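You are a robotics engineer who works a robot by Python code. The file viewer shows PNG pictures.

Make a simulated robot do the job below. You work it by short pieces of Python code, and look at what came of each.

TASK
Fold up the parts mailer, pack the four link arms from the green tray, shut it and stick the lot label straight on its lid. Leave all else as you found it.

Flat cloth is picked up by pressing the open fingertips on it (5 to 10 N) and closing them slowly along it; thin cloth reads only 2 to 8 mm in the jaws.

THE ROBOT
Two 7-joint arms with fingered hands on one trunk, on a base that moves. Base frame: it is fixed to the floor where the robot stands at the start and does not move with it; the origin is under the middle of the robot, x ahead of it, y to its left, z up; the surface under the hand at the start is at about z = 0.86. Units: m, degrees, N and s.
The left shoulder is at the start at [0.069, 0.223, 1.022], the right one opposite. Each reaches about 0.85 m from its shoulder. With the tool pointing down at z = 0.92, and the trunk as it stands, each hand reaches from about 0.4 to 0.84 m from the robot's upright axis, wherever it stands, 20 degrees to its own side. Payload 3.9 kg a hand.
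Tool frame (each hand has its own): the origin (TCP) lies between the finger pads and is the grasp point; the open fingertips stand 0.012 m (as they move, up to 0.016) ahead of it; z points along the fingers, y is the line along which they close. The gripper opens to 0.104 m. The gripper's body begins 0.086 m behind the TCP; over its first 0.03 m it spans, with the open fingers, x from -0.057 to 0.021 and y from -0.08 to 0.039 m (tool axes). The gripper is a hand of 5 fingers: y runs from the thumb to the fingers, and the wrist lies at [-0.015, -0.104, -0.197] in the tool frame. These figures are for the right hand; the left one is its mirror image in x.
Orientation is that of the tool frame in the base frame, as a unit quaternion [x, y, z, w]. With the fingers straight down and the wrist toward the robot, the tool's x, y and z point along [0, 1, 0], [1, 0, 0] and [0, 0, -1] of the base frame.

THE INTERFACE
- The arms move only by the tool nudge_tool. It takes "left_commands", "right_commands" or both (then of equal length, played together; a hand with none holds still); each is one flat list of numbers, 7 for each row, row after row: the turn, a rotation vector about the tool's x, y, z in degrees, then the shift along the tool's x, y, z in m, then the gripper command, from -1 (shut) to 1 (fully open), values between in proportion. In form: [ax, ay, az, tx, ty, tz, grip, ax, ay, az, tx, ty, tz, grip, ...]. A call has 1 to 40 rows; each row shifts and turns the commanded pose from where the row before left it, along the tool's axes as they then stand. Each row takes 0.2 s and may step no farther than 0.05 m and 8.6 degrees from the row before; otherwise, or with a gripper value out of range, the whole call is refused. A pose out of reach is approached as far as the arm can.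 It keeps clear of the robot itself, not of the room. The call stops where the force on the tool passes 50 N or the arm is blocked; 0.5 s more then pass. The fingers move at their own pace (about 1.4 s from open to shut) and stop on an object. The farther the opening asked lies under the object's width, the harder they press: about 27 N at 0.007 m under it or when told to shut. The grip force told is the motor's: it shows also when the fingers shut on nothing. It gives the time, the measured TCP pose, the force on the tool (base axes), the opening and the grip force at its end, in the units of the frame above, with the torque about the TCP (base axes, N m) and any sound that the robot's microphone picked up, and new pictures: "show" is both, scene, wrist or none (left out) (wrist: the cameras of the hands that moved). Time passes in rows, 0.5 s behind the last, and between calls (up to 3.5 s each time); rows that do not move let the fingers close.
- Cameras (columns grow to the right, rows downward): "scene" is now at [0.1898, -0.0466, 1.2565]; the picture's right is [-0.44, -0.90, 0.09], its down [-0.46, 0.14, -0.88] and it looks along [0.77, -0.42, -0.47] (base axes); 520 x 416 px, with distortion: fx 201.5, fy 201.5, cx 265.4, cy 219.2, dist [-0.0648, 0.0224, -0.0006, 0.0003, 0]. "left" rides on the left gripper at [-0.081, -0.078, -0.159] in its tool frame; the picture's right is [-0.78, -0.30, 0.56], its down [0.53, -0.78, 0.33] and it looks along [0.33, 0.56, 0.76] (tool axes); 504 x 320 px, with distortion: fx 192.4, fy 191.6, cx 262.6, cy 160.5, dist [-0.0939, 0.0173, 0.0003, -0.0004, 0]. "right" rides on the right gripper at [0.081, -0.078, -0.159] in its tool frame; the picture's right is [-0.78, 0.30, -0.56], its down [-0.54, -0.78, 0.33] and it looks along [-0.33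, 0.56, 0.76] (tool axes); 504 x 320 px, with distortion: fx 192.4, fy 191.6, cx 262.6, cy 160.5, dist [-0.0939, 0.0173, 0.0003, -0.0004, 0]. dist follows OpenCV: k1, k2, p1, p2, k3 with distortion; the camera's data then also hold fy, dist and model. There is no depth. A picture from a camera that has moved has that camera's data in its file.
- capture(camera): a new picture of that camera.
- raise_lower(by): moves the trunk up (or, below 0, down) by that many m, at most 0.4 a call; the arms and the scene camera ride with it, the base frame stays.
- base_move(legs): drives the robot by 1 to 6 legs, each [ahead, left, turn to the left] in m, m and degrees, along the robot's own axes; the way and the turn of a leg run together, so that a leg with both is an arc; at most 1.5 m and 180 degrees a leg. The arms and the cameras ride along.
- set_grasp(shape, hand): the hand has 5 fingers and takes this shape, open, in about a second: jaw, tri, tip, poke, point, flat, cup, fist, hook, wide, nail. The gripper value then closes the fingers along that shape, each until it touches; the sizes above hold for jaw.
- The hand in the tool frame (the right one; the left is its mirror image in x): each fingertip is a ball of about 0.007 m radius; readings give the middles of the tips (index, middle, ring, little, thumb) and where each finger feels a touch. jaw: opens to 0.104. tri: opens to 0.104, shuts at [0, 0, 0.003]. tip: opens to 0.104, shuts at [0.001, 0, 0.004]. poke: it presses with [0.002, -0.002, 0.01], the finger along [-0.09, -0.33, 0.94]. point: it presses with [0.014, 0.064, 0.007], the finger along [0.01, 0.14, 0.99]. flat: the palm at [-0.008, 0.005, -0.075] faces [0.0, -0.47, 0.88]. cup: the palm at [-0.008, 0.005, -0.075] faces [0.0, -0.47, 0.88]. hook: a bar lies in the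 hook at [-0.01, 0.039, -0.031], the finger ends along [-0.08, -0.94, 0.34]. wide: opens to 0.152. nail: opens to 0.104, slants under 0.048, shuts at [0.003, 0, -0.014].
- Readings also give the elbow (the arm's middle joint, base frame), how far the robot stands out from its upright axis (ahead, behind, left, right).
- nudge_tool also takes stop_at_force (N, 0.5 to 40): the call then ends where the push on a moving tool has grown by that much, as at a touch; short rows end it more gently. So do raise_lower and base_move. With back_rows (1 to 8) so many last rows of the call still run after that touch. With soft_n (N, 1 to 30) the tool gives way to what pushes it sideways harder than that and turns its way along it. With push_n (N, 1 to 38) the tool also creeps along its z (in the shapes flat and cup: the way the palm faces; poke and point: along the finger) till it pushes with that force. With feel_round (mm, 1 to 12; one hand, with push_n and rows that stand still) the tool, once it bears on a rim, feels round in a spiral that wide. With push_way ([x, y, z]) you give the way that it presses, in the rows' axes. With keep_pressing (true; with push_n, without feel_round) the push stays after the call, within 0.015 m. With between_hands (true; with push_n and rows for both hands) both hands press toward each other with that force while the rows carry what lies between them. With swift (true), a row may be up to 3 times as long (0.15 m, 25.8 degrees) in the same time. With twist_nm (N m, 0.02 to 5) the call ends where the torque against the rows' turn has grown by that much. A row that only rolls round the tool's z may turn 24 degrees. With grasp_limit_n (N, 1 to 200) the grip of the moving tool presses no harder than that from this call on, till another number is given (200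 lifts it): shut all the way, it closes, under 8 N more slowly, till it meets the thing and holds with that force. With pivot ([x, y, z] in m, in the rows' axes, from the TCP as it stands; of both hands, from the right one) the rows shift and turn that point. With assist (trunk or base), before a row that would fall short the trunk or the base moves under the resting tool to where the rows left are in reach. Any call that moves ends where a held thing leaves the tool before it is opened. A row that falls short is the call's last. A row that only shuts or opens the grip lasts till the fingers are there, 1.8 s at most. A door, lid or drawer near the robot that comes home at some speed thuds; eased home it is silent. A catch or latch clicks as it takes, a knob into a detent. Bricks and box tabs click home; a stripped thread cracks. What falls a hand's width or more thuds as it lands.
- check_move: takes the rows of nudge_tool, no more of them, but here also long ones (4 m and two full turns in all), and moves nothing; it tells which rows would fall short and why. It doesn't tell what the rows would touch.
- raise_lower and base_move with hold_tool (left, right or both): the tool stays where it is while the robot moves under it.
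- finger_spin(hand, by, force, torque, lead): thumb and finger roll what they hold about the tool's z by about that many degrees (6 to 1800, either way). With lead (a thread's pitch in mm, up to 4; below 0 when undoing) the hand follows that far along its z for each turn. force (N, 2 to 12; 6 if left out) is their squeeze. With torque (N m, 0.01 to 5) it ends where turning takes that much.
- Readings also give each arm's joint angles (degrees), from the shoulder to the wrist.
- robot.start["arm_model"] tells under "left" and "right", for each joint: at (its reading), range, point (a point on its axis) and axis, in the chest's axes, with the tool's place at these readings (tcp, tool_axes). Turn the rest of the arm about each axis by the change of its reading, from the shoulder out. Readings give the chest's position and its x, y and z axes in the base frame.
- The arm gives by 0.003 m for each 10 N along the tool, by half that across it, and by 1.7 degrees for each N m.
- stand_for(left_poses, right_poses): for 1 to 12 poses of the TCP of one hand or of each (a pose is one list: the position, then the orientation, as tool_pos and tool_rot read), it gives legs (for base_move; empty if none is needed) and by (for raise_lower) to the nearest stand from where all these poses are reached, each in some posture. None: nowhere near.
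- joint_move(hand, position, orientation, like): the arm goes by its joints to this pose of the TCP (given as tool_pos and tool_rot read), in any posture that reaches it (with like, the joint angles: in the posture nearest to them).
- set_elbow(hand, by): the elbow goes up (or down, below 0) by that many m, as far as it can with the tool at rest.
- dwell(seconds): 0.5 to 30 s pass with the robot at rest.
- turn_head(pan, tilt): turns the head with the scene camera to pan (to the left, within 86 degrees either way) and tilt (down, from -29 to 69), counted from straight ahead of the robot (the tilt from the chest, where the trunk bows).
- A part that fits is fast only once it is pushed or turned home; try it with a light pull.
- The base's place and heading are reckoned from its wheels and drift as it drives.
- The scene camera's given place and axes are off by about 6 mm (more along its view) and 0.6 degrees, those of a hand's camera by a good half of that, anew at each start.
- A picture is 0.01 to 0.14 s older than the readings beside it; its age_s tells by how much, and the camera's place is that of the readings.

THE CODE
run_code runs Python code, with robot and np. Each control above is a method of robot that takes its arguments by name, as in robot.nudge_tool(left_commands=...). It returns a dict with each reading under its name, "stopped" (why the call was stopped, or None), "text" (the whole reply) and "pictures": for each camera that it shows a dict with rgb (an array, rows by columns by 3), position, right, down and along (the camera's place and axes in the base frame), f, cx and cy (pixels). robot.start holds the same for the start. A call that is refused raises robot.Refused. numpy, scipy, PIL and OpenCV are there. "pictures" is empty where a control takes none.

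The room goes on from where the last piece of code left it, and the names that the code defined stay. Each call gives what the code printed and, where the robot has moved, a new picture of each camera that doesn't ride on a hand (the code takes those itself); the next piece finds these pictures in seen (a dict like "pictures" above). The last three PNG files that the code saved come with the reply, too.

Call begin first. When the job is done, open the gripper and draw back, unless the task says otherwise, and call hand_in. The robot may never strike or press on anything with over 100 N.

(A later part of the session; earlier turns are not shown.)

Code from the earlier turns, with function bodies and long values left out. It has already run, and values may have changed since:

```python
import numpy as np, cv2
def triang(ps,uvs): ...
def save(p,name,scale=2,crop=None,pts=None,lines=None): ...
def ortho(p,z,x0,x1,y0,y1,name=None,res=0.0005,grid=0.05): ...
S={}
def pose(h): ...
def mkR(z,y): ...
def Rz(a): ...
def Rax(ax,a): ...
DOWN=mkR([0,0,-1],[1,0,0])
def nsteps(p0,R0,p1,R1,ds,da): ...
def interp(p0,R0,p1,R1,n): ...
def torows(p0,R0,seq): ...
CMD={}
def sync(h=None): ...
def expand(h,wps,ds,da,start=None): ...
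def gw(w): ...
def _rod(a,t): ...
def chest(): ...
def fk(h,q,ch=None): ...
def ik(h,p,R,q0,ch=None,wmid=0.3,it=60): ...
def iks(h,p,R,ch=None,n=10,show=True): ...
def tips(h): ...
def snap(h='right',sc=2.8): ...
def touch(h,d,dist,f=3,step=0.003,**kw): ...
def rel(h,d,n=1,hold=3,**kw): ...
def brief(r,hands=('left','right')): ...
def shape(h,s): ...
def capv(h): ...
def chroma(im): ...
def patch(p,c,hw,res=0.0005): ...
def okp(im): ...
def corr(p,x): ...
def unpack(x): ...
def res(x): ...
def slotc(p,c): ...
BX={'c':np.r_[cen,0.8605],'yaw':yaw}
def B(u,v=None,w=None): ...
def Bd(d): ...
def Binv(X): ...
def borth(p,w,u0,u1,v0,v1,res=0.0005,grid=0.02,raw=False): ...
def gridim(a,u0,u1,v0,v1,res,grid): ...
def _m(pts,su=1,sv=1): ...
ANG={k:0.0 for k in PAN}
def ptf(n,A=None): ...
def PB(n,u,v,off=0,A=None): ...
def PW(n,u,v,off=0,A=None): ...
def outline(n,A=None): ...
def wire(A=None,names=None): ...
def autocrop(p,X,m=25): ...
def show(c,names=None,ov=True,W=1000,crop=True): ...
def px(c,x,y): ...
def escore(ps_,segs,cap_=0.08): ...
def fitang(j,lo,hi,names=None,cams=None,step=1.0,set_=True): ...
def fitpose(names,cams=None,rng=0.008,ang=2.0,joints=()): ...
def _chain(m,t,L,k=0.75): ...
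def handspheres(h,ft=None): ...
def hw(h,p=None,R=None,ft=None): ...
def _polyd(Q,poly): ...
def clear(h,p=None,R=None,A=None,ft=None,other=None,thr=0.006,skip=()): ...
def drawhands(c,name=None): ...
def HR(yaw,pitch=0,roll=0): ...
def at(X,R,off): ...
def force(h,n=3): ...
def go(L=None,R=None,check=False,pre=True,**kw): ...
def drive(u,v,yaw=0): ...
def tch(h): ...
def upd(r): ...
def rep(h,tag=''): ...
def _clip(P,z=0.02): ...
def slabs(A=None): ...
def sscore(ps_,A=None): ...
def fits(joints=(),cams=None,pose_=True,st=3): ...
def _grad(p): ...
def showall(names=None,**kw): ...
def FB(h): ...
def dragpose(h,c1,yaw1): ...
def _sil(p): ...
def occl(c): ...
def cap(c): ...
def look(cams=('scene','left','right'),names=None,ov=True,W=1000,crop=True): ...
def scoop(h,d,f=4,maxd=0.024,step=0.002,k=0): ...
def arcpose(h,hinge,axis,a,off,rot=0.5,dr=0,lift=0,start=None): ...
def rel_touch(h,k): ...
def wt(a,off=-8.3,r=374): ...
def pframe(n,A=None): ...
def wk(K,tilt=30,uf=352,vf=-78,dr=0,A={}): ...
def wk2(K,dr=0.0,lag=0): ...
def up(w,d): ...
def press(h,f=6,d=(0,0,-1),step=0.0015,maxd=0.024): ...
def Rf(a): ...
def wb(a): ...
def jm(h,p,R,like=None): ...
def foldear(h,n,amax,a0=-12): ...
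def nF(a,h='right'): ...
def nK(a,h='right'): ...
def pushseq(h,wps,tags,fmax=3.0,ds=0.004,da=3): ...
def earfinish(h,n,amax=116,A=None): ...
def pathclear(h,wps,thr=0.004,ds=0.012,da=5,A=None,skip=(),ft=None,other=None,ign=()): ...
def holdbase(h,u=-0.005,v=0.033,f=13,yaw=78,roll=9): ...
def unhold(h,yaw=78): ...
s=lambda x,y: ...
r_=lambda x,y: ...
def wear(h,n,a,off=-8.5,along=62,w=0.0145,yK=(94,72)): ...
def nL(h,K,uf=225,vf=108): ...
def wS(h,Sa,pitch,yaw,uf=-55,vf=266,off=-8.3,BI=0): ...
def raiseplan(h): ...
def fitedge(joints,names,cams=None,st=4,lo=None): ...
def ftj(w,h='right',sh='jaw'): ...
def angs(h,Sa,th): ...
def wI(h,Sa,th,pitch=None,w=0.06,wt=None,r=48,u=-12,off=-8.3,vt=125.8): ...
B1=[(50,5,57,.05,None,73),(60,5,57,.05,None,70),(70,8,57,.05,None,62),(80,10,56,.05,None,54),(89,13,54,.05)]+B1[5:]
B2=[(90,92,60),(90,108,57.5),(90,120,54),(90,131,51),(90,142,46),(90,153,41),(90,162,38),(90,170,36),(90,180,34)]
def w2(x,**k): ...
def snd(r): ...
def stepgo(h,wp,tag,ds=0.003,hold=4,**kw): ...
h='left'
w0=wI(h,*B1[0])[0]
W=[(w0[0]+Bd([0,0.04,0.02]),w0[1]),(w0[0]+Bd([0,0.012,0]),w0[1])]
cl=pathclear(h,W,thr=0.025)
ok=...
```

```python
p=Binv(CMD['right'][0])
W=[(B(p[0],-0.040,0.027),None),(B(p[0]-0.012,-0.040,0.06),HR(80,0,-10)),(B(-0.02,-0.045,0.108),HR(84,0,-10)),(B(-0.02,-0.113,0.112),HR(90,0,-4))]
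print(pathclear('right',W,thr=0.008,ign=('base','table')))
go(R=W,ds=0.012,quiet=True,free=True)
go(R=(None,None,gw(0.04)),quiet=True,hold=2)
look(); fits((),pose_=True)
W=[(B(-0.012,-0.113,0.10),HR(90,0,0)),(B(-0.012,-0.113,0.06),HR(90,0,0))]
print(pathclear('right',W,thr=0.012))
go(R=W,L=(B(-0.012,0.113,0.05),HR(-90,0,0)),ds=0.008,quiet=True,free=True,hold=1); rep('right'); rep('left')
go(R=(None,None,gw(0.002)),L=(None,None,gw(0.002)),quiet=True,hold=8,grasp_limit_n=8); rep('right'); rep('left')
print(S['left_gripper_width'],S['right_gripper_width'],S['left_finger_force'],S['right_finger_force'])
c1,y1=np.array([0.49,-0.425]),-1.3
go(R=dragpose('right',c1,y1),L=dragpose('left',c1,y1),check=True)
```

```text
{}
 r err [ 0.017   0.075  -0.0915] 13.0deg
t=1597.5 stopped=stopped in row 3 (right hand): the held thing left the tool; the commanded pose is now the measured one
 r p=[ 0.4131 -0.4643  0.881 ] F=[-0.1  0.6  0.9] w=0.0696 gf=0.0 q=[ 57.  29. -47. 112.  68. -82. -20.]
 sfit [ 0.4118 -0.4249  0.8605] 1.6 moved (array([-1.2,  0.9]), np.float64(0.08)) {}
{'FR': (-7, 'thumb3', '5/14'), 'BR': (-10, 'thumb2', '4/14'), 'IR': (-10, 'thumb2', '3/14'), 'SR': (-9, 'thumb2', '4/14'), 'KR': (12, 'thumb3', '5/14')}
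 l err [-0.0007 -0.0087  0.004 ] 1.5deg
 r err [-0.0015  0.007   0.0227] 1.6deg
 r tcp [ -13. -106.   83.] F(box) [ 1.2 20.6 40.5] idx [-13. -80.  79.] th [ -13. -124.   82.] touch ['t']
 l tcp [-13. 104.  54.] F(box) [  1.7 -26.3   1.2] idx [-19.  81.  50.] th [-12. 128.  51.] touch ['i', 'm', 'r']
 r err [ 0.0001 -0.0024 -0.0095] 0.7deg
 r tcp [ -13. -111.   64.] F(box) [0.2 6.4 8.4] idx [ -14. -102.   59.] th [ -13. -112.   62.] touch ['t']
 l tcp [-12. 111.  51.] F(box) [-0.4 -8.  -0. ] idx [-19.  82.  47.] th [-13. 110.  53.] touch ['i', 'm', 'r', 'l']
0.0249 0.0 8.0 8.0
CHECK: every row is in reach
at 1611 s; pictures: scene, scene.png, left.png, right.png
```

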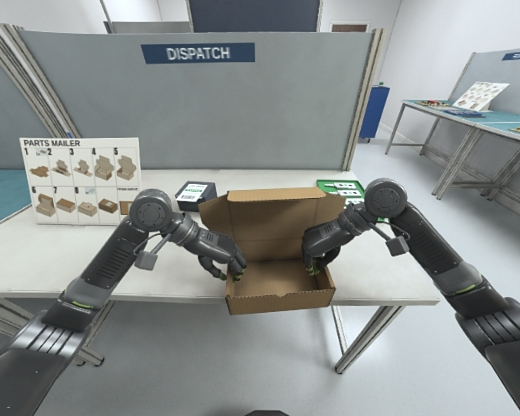

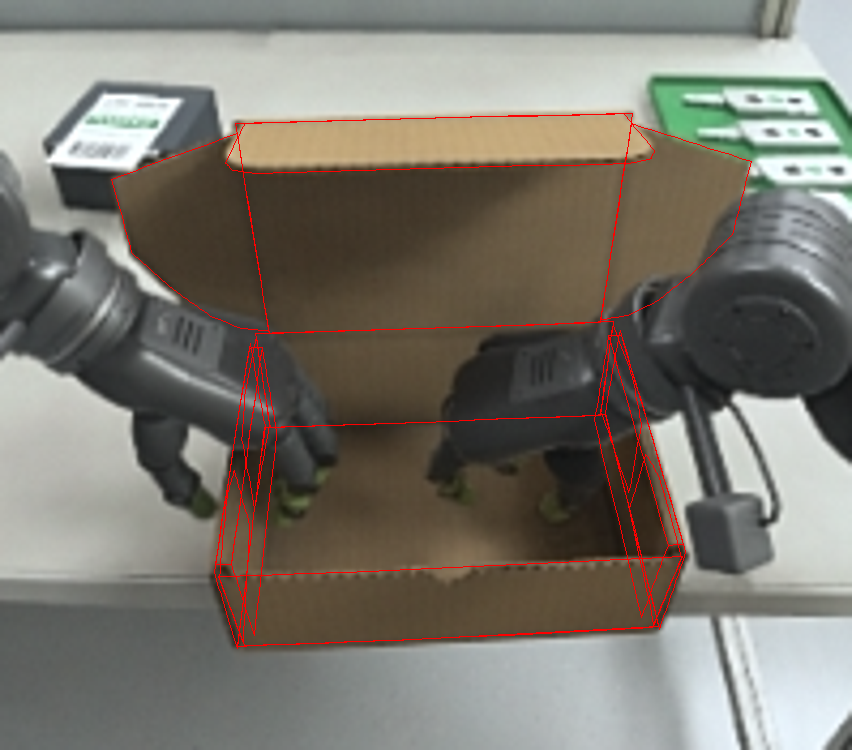

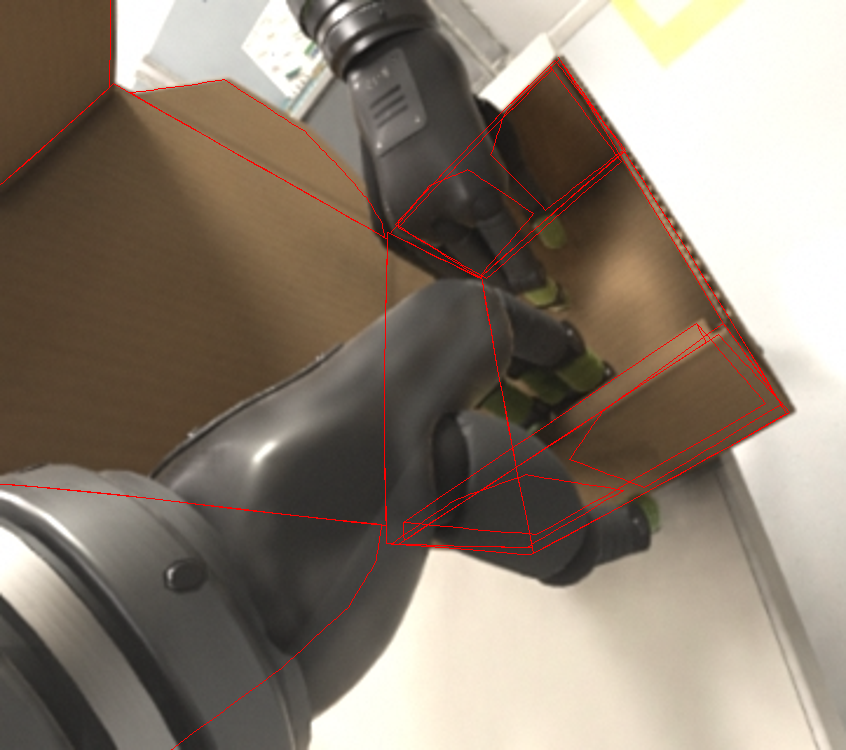

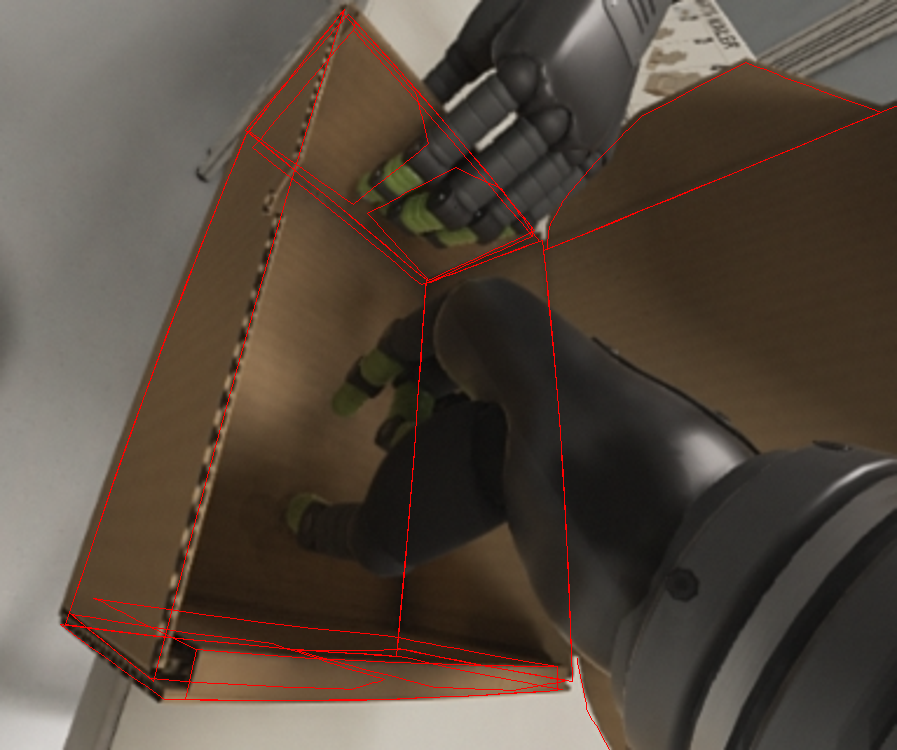

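```python
_go2=go
def go(L=None,R=None,okstop=False,**kw):
    r=_go2(L,R,**kw)
    if not kw.get('check') and r['stopped'] and not okstop and 'stop_at_force' not in kw:
        raise RuntimeError('stopped: '+str(r['stopped']))
    if not kw.get('check'):
        s_=snd(r)
        if s_: print('   SOUND',s_)
    return r
BX['c']=BX['c']+Bd([0,-0.018,0])
look(); fits((),pose_=True); fits((),pose_=True,st=2)
rep('left'); rep('right')
showall(ov=False)
```

```text
sfit [ 0.4135 -0.4455  0.8605] 3.67 moved (array([ 1.1, -2.6]), np.float64(2.07)) {}
 sfit [ 0.4135 -0.4455  0.8605] 3.66 moved (array([ 0., -0.]), np.float64(-0.0)) {}
 l tcp [ -9. 132.  51.] F(box) [-0.7 -8.  -0. ] idx [-16. 103.  47.] th [ -9. 131.  53.] touch ['i', 'm', 'r', 'l']
 r tcp [-17. -90.  64.] F(box) [0.4 6.4 8.4] idx [-18. -81.  59.] th [-17. -91.  62.] touch ['t']
at 1615 s; pictures: scene.png, left.png, right.png
```

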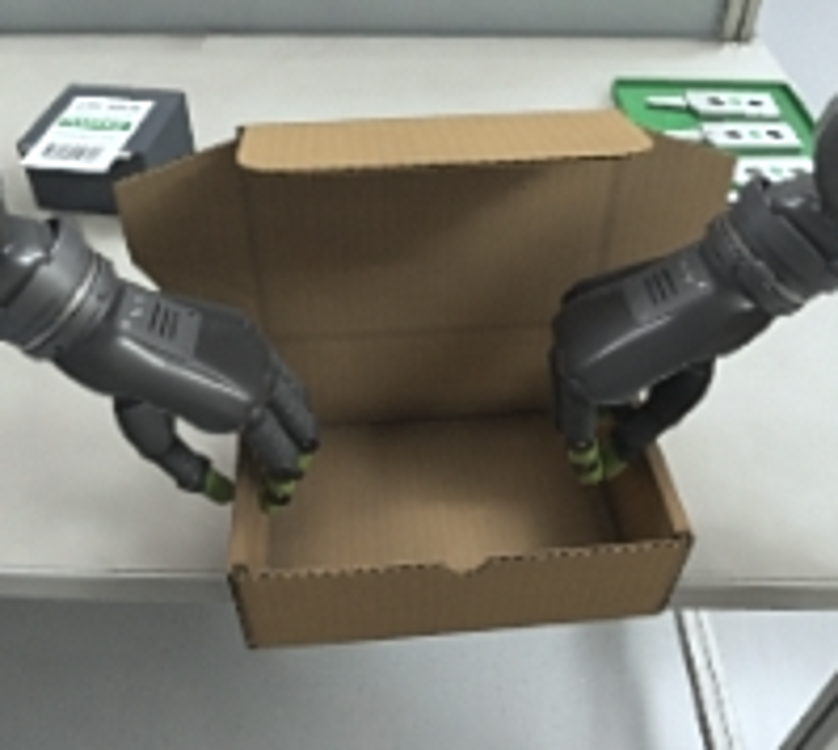

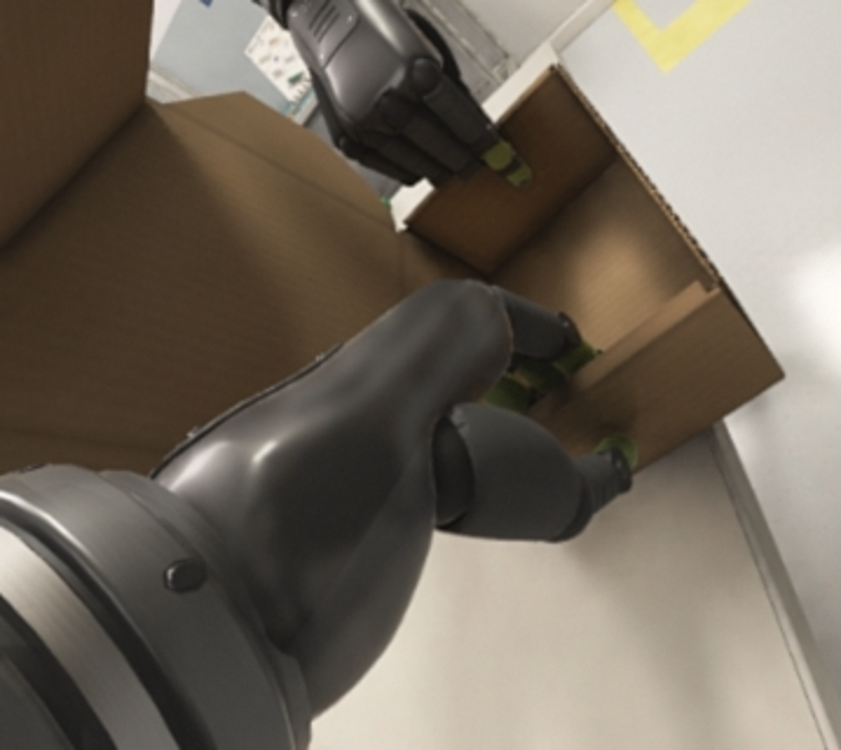

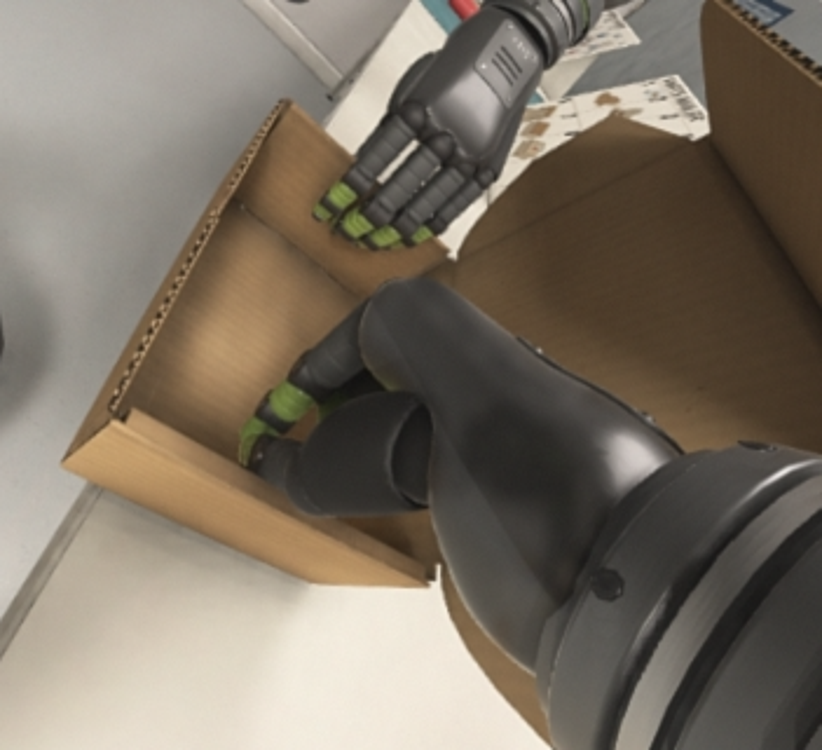

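```python
sync()
pl,Rl=CMD['left']; pr,Rr=CMD['right']
r=go(L=(pl+Bd([0,-0.008,0]),Rl),R=(pr+Bd([0,0.008,0.005]),Rr),ds=0.004,quiet=True,hold=2,okstop=True); rep('left'); rep('right')
pl,Rl=CMD['left']; pr,Rr=CMD['right']
r=go(L=(B(-0.009,0.116,0.052),Rl,gw(0.045)),R=(pr+Bd([0,0.008,0.01]),Rr),ds=0.004,quiet=True,hold=3,okstop=True); rep('left'); rep('right')
look(); fits((),pose_=True)
WL=[(B(-0.012,0.114,0.115),Rl),(B(-0.04,0.22,0.15),HR(-80,5))]; WR=[(B(-0.02,-0.075,0.11),HR(88,0,-6)),(B(-0.04,-0.22,0.15),HR(80,5))]
print(pathclear('left',WL,thr=0.01),pathclear('right',WR,thr=0.01))
showall()
```

```text
r err [ 0.0006 -0.0032 -0.003 ] 0.2deg
 l tcp [ -7. 126.  51.] F(box) [-0.2  0.4  0.7] idx [-14. 103.  47.] th [ -9. 124.  51.] touch ['i', 't']
 r tcp [-17. -85.  66.] F(box) [ 0.3 -0.1  0.1] idx [-19. -77.  61.] th [-17. -86.  64.] touch []
 r err [ 0.0002 -0.003  -0.0044] 0.3deg
 l tcp [ -9. 119.  51.] F(box) [-0.2 -0.   0.1] idx [-15.  90.  47.] th [ -7. 149.  48.] touch []
 r tcp [-17. -77.  75.] F(box) [ 0.1 -0.   0. ] idx [-19. -69.  70.] th [-17. -78.  73.] touch []
 sfit [ 0.4146 -0.4505  0.8605] 3.94 moved (array([ 0.7, -5.1]), np.float64(0.28)) {}
{'IL': (9, 'index3', '0/16')} {'T': (7, 'palm', '2/16')}
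at 1620 s; pictures: scene, scene.png, left.png, right.png
```

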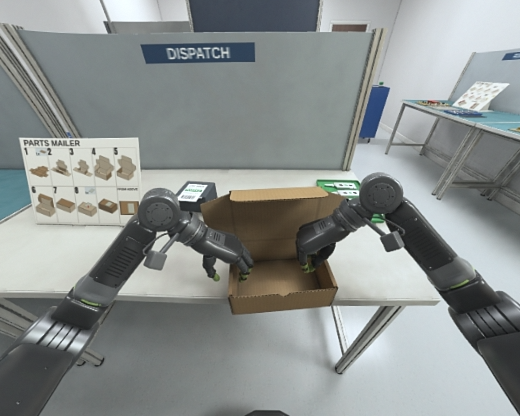

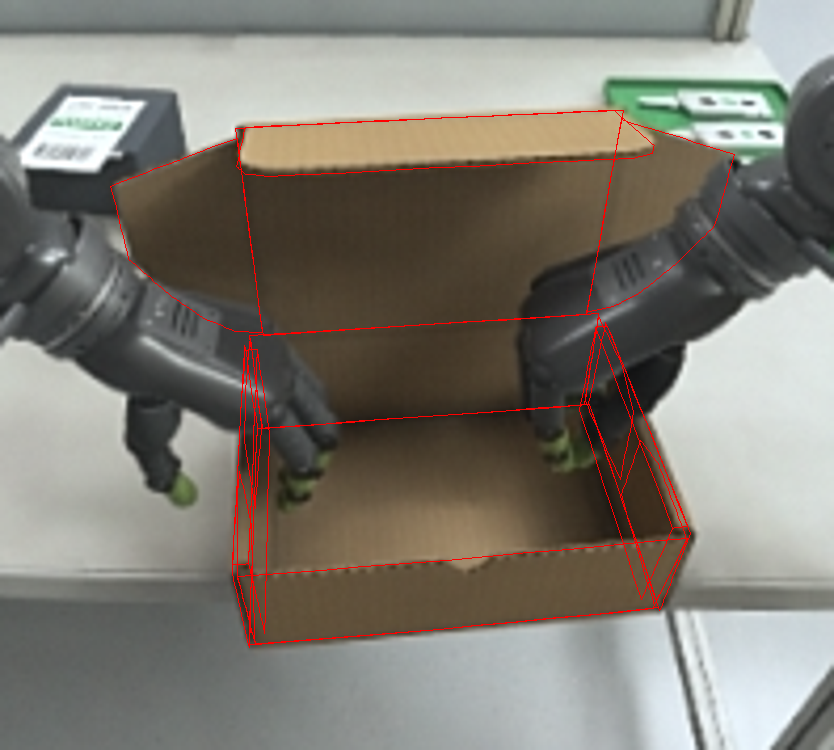

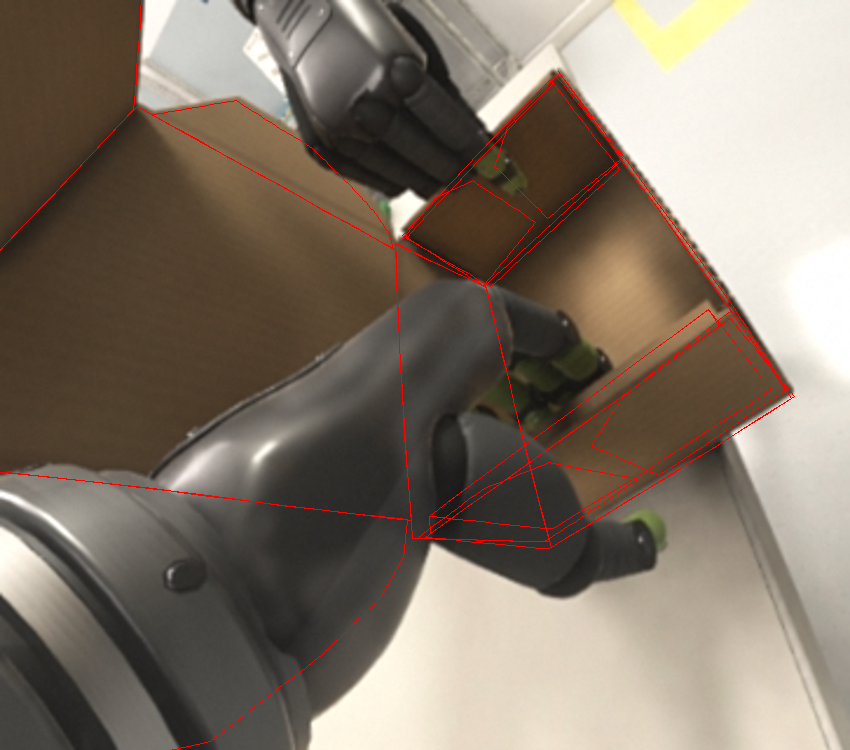

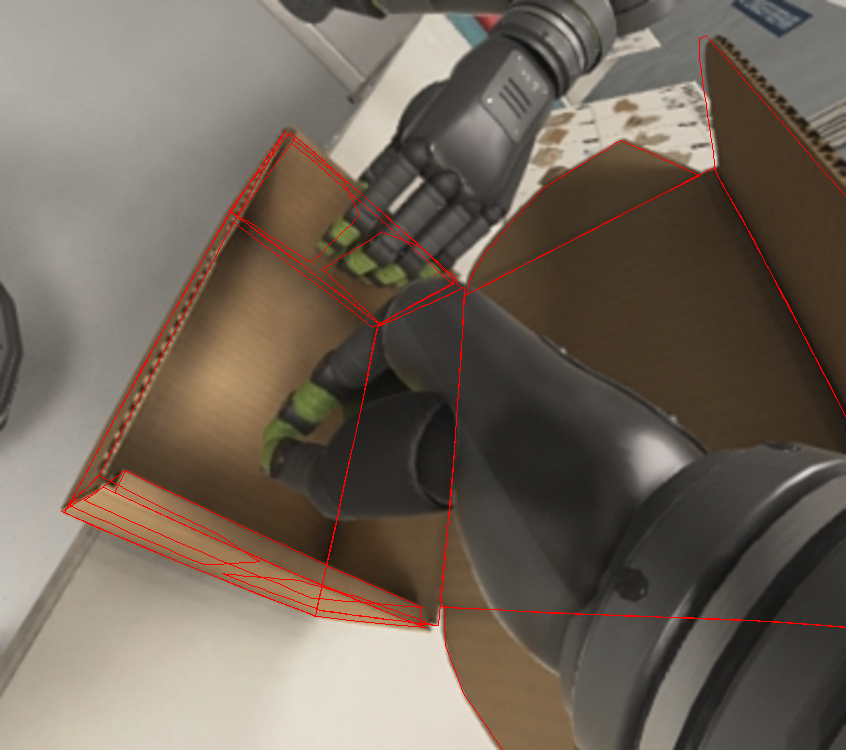

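```python
W=[(B(-0.028,-0.078,0.105),HR(88,0,-8)),(B(-0.022,-0.114,0.11),HR(90,0,-6))]
cl=pathclear('right',W,thr=0.012); print(cl); assert all(c[0]>2 for c in cl.values())
go(R=W,ds=0.01,quiet=True,free=True)
go(R=(None,None,gw(0.045)),quiet=True,hold=4); rep('right')
W=[(B(-0.012,-0.114,0.095),HR(90,0,0)),(B(-0.012,-0.114,0.062),HR(90,0,0))]
cl=pathclear('right',W,thr=0.014); print(cl); assert all(c[0]>2 for c in cl.values())
r=go(R=W,ds=0.006,quiet=True,free=True,stop_at_force=3); assert not r['stopped']
go(L=(B(-0.012,0.113,0.055),HR(-90,0,0)),ds=0.006,quiet=True,free=True,hold=1); rep('right'); rep('left')
look(); fits((),pose_=True); showall()
```

```text
{}
 r err [ 0.     -0.0023 -0.0037] 0.3deg
 r tcp [ -22. -116.  106.] F(box) [-0.1 -0.1 -0.2] idx [-21. -87. 103.] th [ -22. -146.  103.] touch []
{'BR': (2, 'middle2', '4/5'), 'IR': (2, 'middle2', '4/5'), 'SR': (5, 'middle2', '4/5')}
Traceback (most recent call last):
  File "code137", line 6, in <module>
    cl=pathclear('right',W,thr=0.014); print(cl); assert all(c[0]>2 for c in cl.values())
                                                         ~~~^^^^^^^^^^^^^^^^^^^^^^^^^^^^^
AssertionError
at 1624 s; pictures: scene
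```

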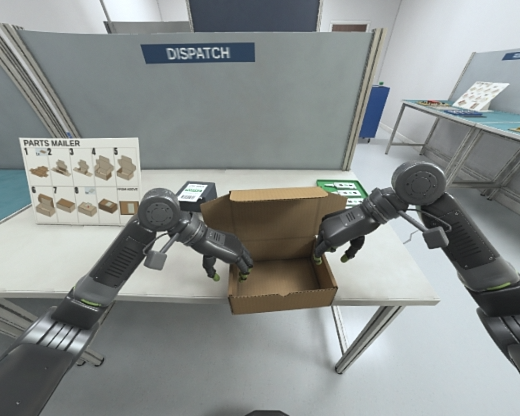

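```python
shape('right','jaw'); go(R=(None,None,gw(0.045)),quiet=True,hold=5)
W=[(B(-0.012,-0.113,0.095),HR(90,0,0)),(B(-0.012,-0.113,0.055),HR(90,0,0))]
cl=pathclear('right',W,thr=0.014); print(cl); assert all(c[0]>2 for c in cl.values())
r=go(R=W,ds=0.006,quiet=True,free=True,stop_at_force=3); assert not r['stopped']
go(L=(B(-0.012,0.113,0.055),HR(-90,0,0)),R=W[-1],ds=0.006,quiet=True,free=True,hold=1); rep('right'); rep('left')
look(); fits((),pose_=True); showall()
```

```text
{}
 r tcp [ -11. -115.   55.] F(box) [-0.3 -0.3  0. ] idx [-16. -86.  51.] th [ -11. -145.   52.] touch []
 l tcp [-11. 114.  53.] F(box) [-0.6 -0.8  0.9] idx [-16.  84.  49.] th [-11. 144.  50.] touch []
 sfit [ 0.4151 -0.4518  0.8605] 3.9 moved (array([ 0.4, -1.3]), np.float64(-0.04)) {}
at 1632 s; pictures: scene, scene.png, left.png, right.png
```

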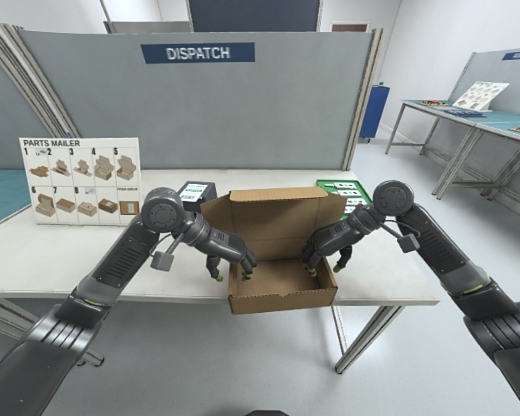

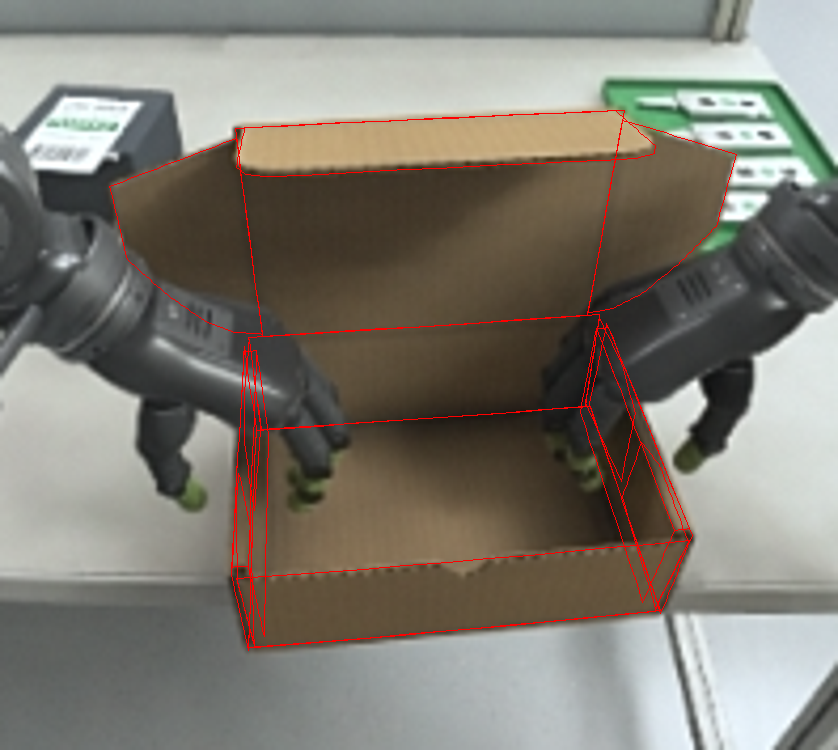

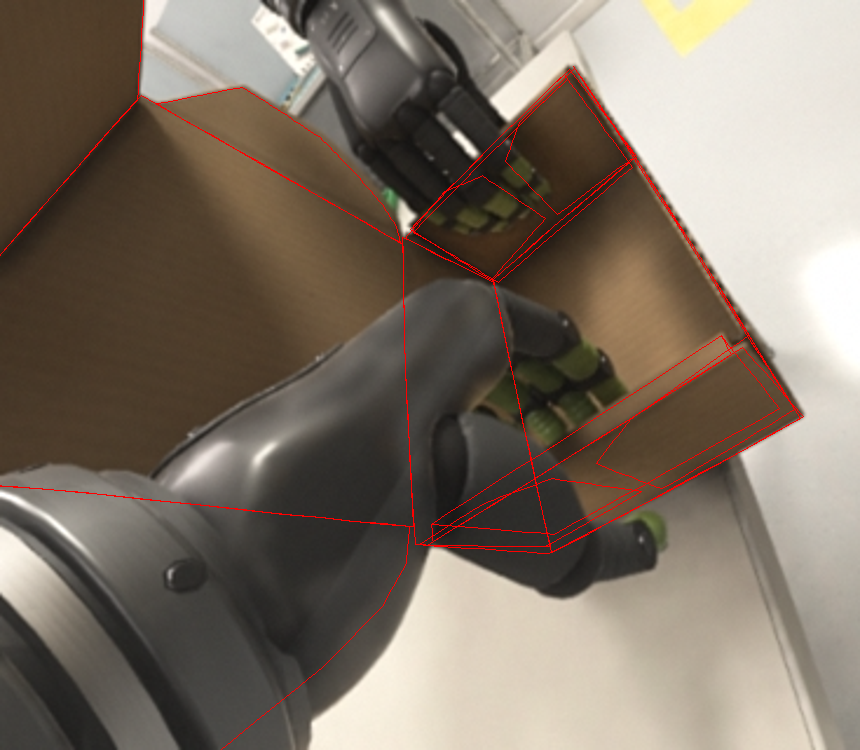

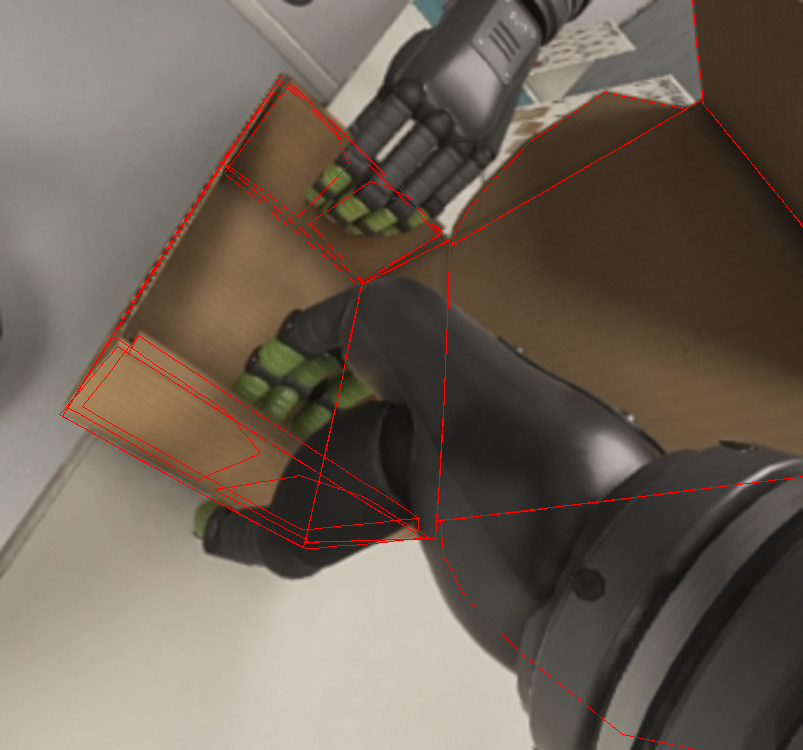

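```python
go(R=(None,None,gw(0.002)),L=(None,None,gw(0.002)),quiet=True,hold=8,grasp_limit_n=8); rep('right'); rep('left')
print(S['left_gripper_width'],S['right_gripper_width'],S['left_finger_force'],S['right_finger_force'])
assert max(np.linalg.norm(FB('left')),np.linalg.norm(FB('right')))<5
c1,y1=np.array([0.49,-0.425]),-1.3
a,b=dragpose('right',c1,y1),dragpose('left',c1,y1)
r=go(R=(a[0],a[1],None,20),L=(b[0],b[1],None,20),quiet=True,hold=2,stop_at_force=8)
BX['c']=np.r_[c1,0.8605]; BX['yaw']=y1
rep('right'); rep('left')
go(R=(None,None,gw(0.045)),L=(None,None,gw(0.045)),quiet=True,hold=6,okstop=True)
look(); fits((),pose_=True); showall()
```

```text
r tcp [ -11. -112.   56.] F(box) [0.  2.4 0.4] idx [ -18. -103.   51.] th [ -11. -123.   53.] touch ['i', 'm', 'r', 'l', 't']
 l tcp [-12. 113.  55.] F(box) [-0.2 -2.3  0. ] idx [-19. 103.  51.] th [-12. 123.  52.] touch ['i', 'm', 'r', 'l', 't']
0.006 0.0042 8.2 7.9
 r tcp [ -11. -111.   55.] F(box) [0.  4.  0.4] idx [ -17. -103.   52.] th [ -11. -122.   53.] touch ['i', 'm', 'r', 'l', 't']
 l tcp [-12. 115.  54.] F(box) [-0.3 -3.6  0. ] idx [-19. 105.  51.] th [-12. 125.  51.] touch ['i', 'm', 'r', 'l', 't']
 sfit [ 0.4892 -0.4229  0.8605] -1.11 moved (array([-0.8,  2.1]), np.float64(0.19)) {}
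at 1643 s; pictures: scene, scene.png, left.png, right.png
```

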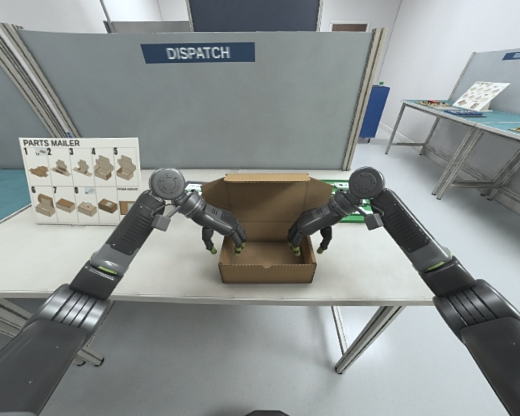

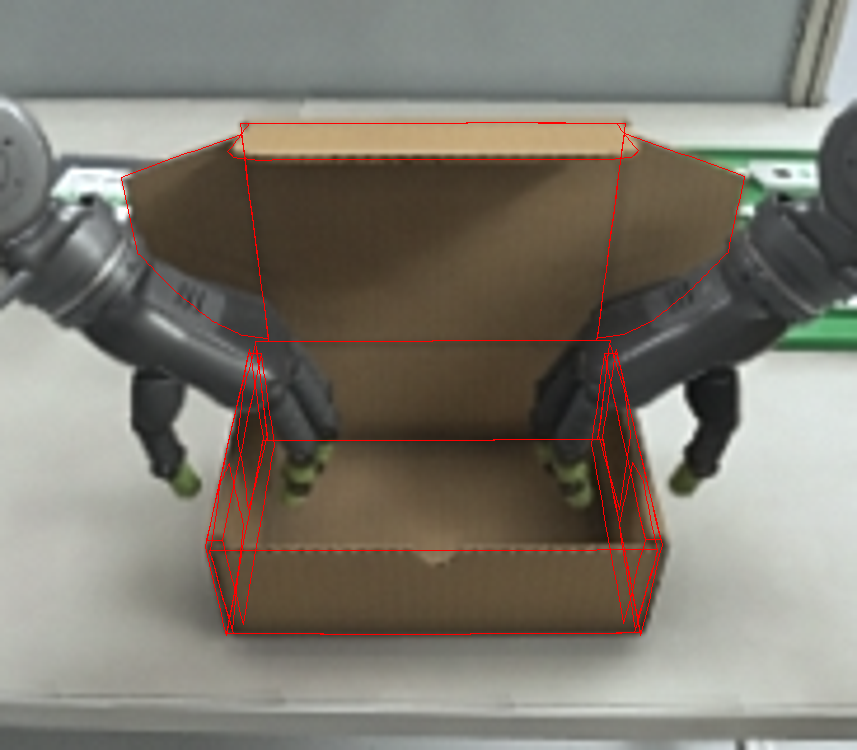

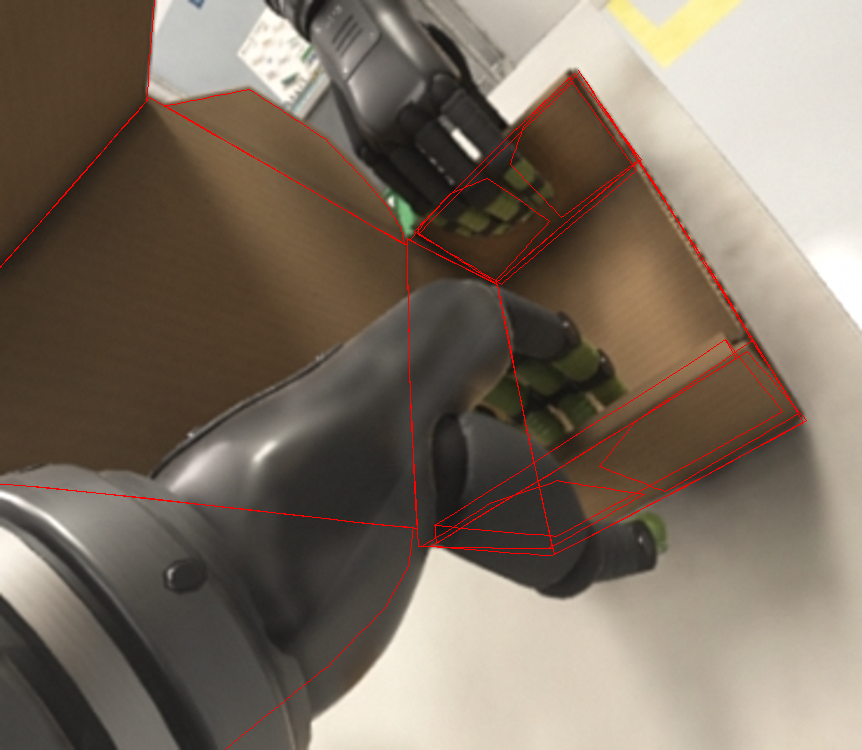

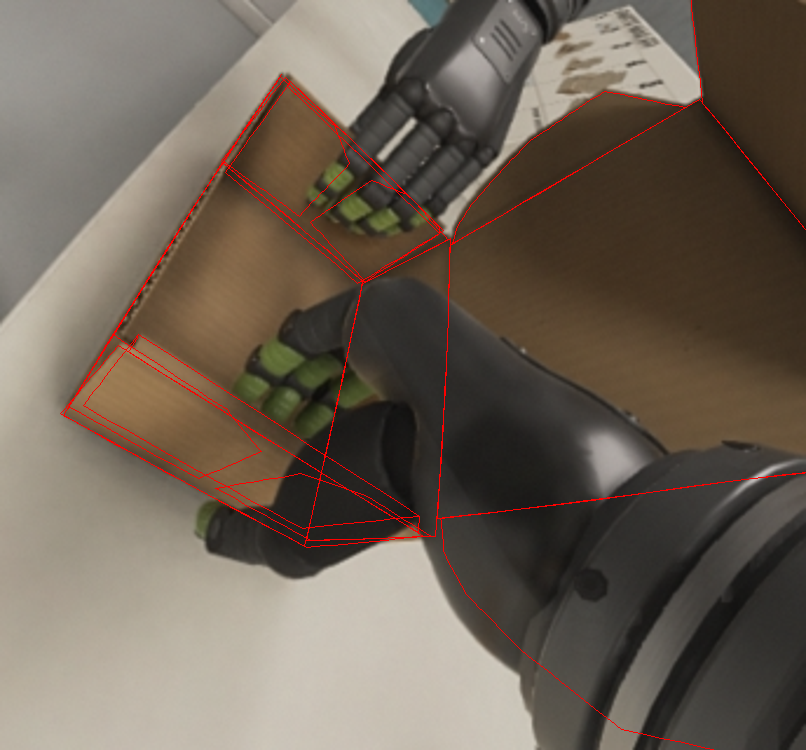

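```python
WL=[(B(-0.016,0.114,0.11),HR(-90,0,3)),(B(-0.04,0.24,0.15),HR(-80,5))]; WR=[(B(-0.016,-0.114,0.11),HR(90,0,-3)),(B(-0.04,-0.26,0.15),HR(75,5))]
cl=[pathclear('left',WL,thr=0.01),pathclear('right',WR,thr=0.01)]; print(cl); assert all(c[0]>2 for d_ in cl for c in d_.values())
go(L=WL,R=WR,ds=0.012,quiet=True,free=True)
look(); fits(('K','lid'),pose_=True); fitang('F',80,95,step=0.5); showall()
P=lambda p,R:[float(x) for x in list(p)+list(R.as_quat())]
for pitch in (0,15):
    Rr=Rax([0,1,0],-pitch)*DOWN
    r=robot.stand_for(right_poses=[P([0.92,-0.76,0.875],Rr),P([0.73,-0.76,0.875],Rr),P([0.92,-0.76,0.93],Rr)]); print(pitch,r['text'][:400])
```

```text
[{}, {}]
 sfit [ 0.4897 -0.4237  0.8605] -0.74 moved (array([ 0.5, -0.8]), np.float64(0.37)) {'K': 84.1, 'lid': 4.6}
 fit F [(88.0, 2.38), (85.5, 2.35), (80.0, 2.12)]
0 legs: [[0.3, 0.0, 0.0], [0.0, 0.0, 15.0]]
by: 0.0
15 legs: [[0.3, 0.0, 0.0]]
by: 0.0
at 1648 s; pictures: scene, scene.png, left.png, right.png
```

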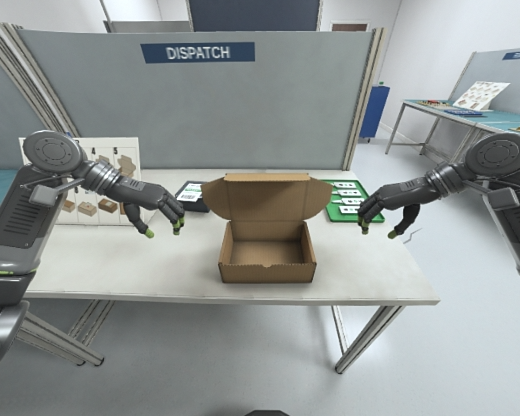

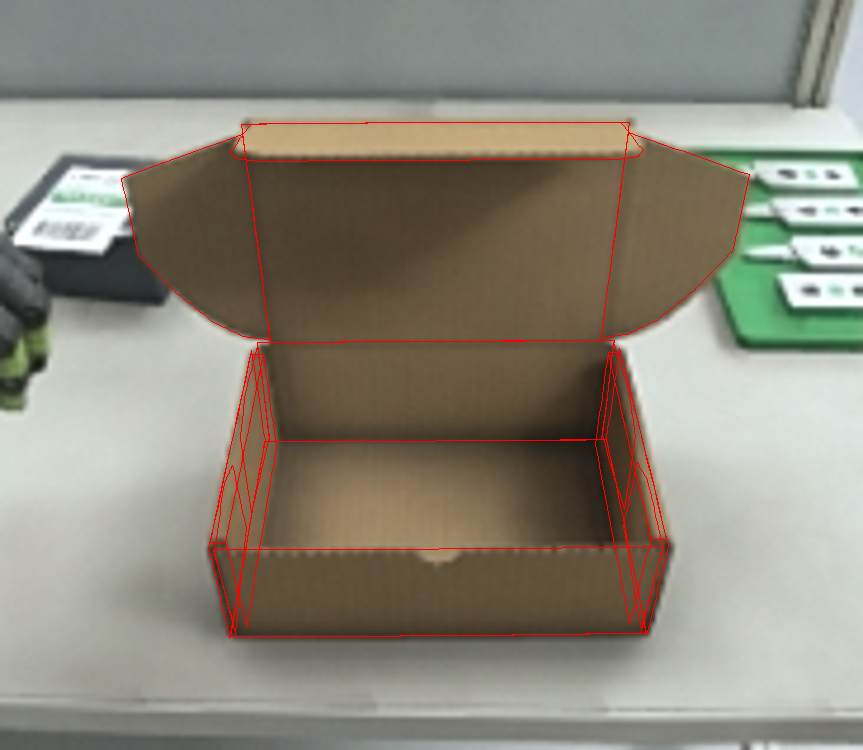

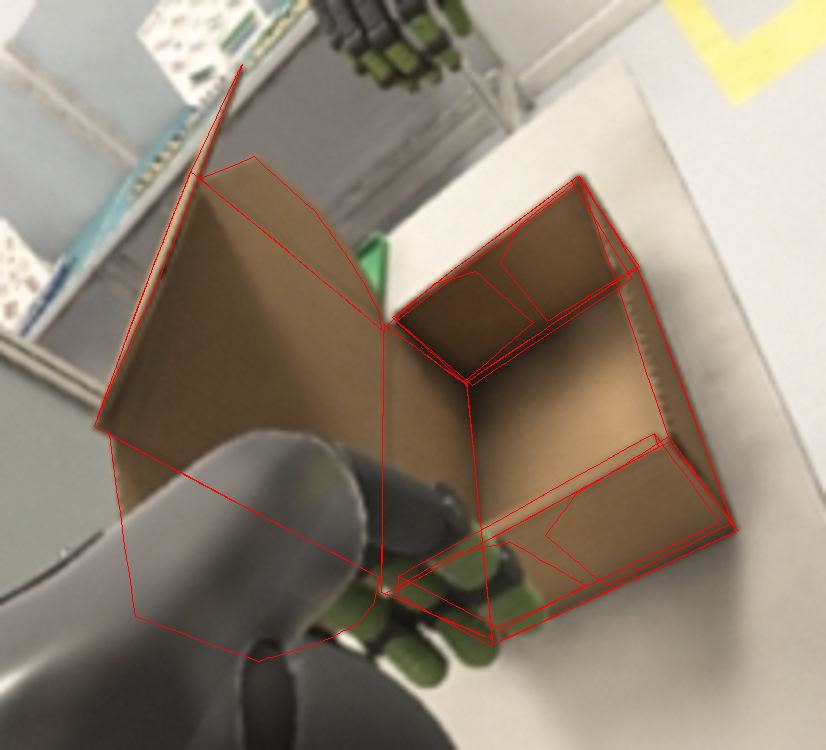

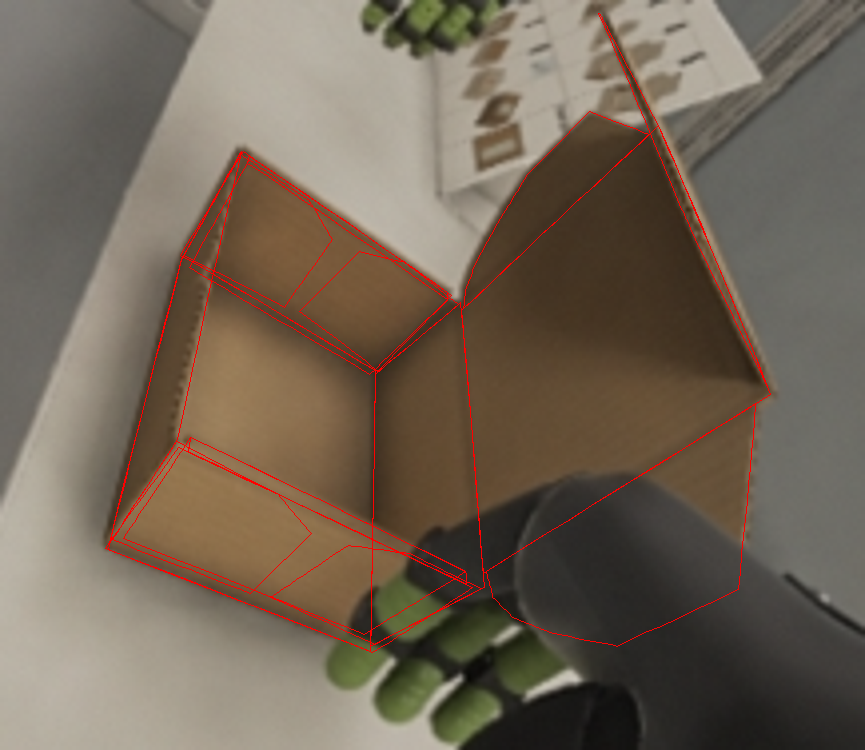

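```python
WL=[(B(-0.10,0.30,0.16),HR(-70,8))]
WR=[(np.array([0.44,-0.77,1.03]),HR(45,5)),(np.array([0.50,-0.77,1.02]),DOWN)]
cl=[pathclear('left',WL,thr=0.02),pathclear('right',WR,thr=0.02)]; print(cl); assert all(c[0]>5 for d_ in cl for c in d_.values())
go(L=WL,R=WR,ds=0.025,quiet=True,free=True)
r=upd(robot.turn_head(pan=0,tilt=62)); save(r['pictures']['scene'],'down.png',2)
print(S['robot x, y, heading'],S['stands out'],S['right_joint angles'],S['left_joint angles'],S['left_elbow'],S['right_elbow'])
print(fk('right',S['right_joint angles'])[2][:2])
```

```text
[{}, {}]
[-0.0341, -0.414, -1.8] [0.607, 0.404, 0.584, 0.56] [70.2, 53.8, -32.6, 100.0, 59.9, -95.0, 25.8] [49.7, 61.1, -9.1, 105.5, 106.5, -94.9, -31.9] [0.1471, 0.0916, 1.0048] [0.1798, -0.9022, 1.0364]
[[ 0.0009 -0.5665  1.1077]
 [-0.0012 -0.6359  1.1079]]
at 1652 s; pictures: scene, down.png
```

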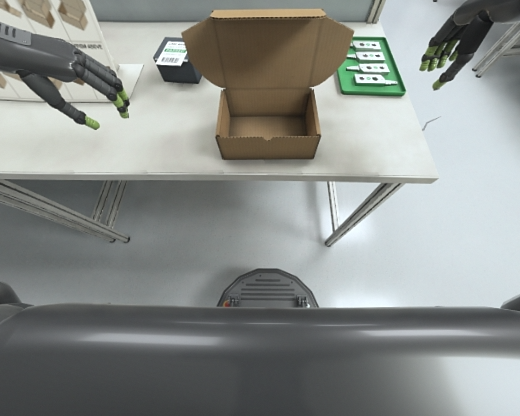

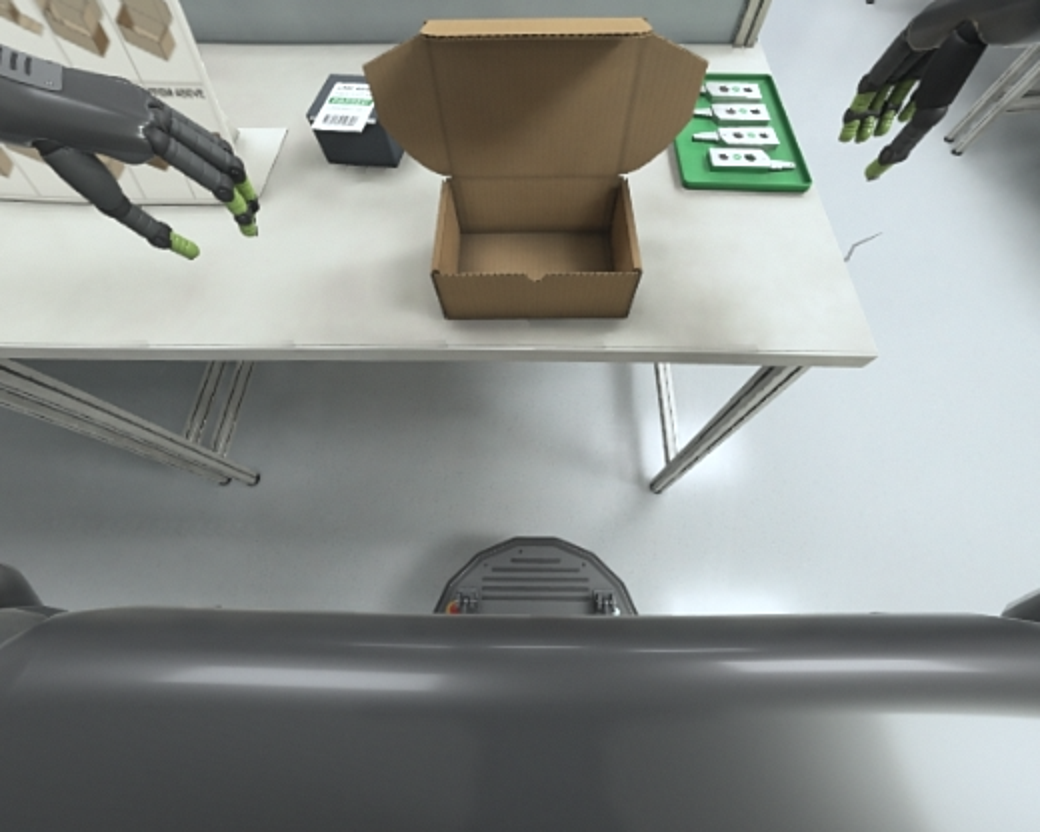

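```python
r=upd(robot.base_move(legs=[[0.2,0.0,0]],stop_at_force=6)); sync(); print(r['stopped'],S['robot x, y, heading'],S['stands out'])
r=upd(robot.turn_head(pan=-15,tilt=42))
look(); fits((),pose_=True); showall(crop=False)
print(pose('right')[0],pose('left')[0])
```

```text
None [0.1696, -0.4179, -1.8] [0.607, 0.403, 0.584, 0.56]
 sfit [ 0.4849 -0.4254  0.8605] -1.1 moved (array([-4.8, -1.8]), np.float64(-0.36)) {}
[ 0.6962 -0.7745  1.0193] [ 0.5911 -0.1267  1.02  ]
at 1658 s; pictures: scene, scene.png, left.png, right.png
```

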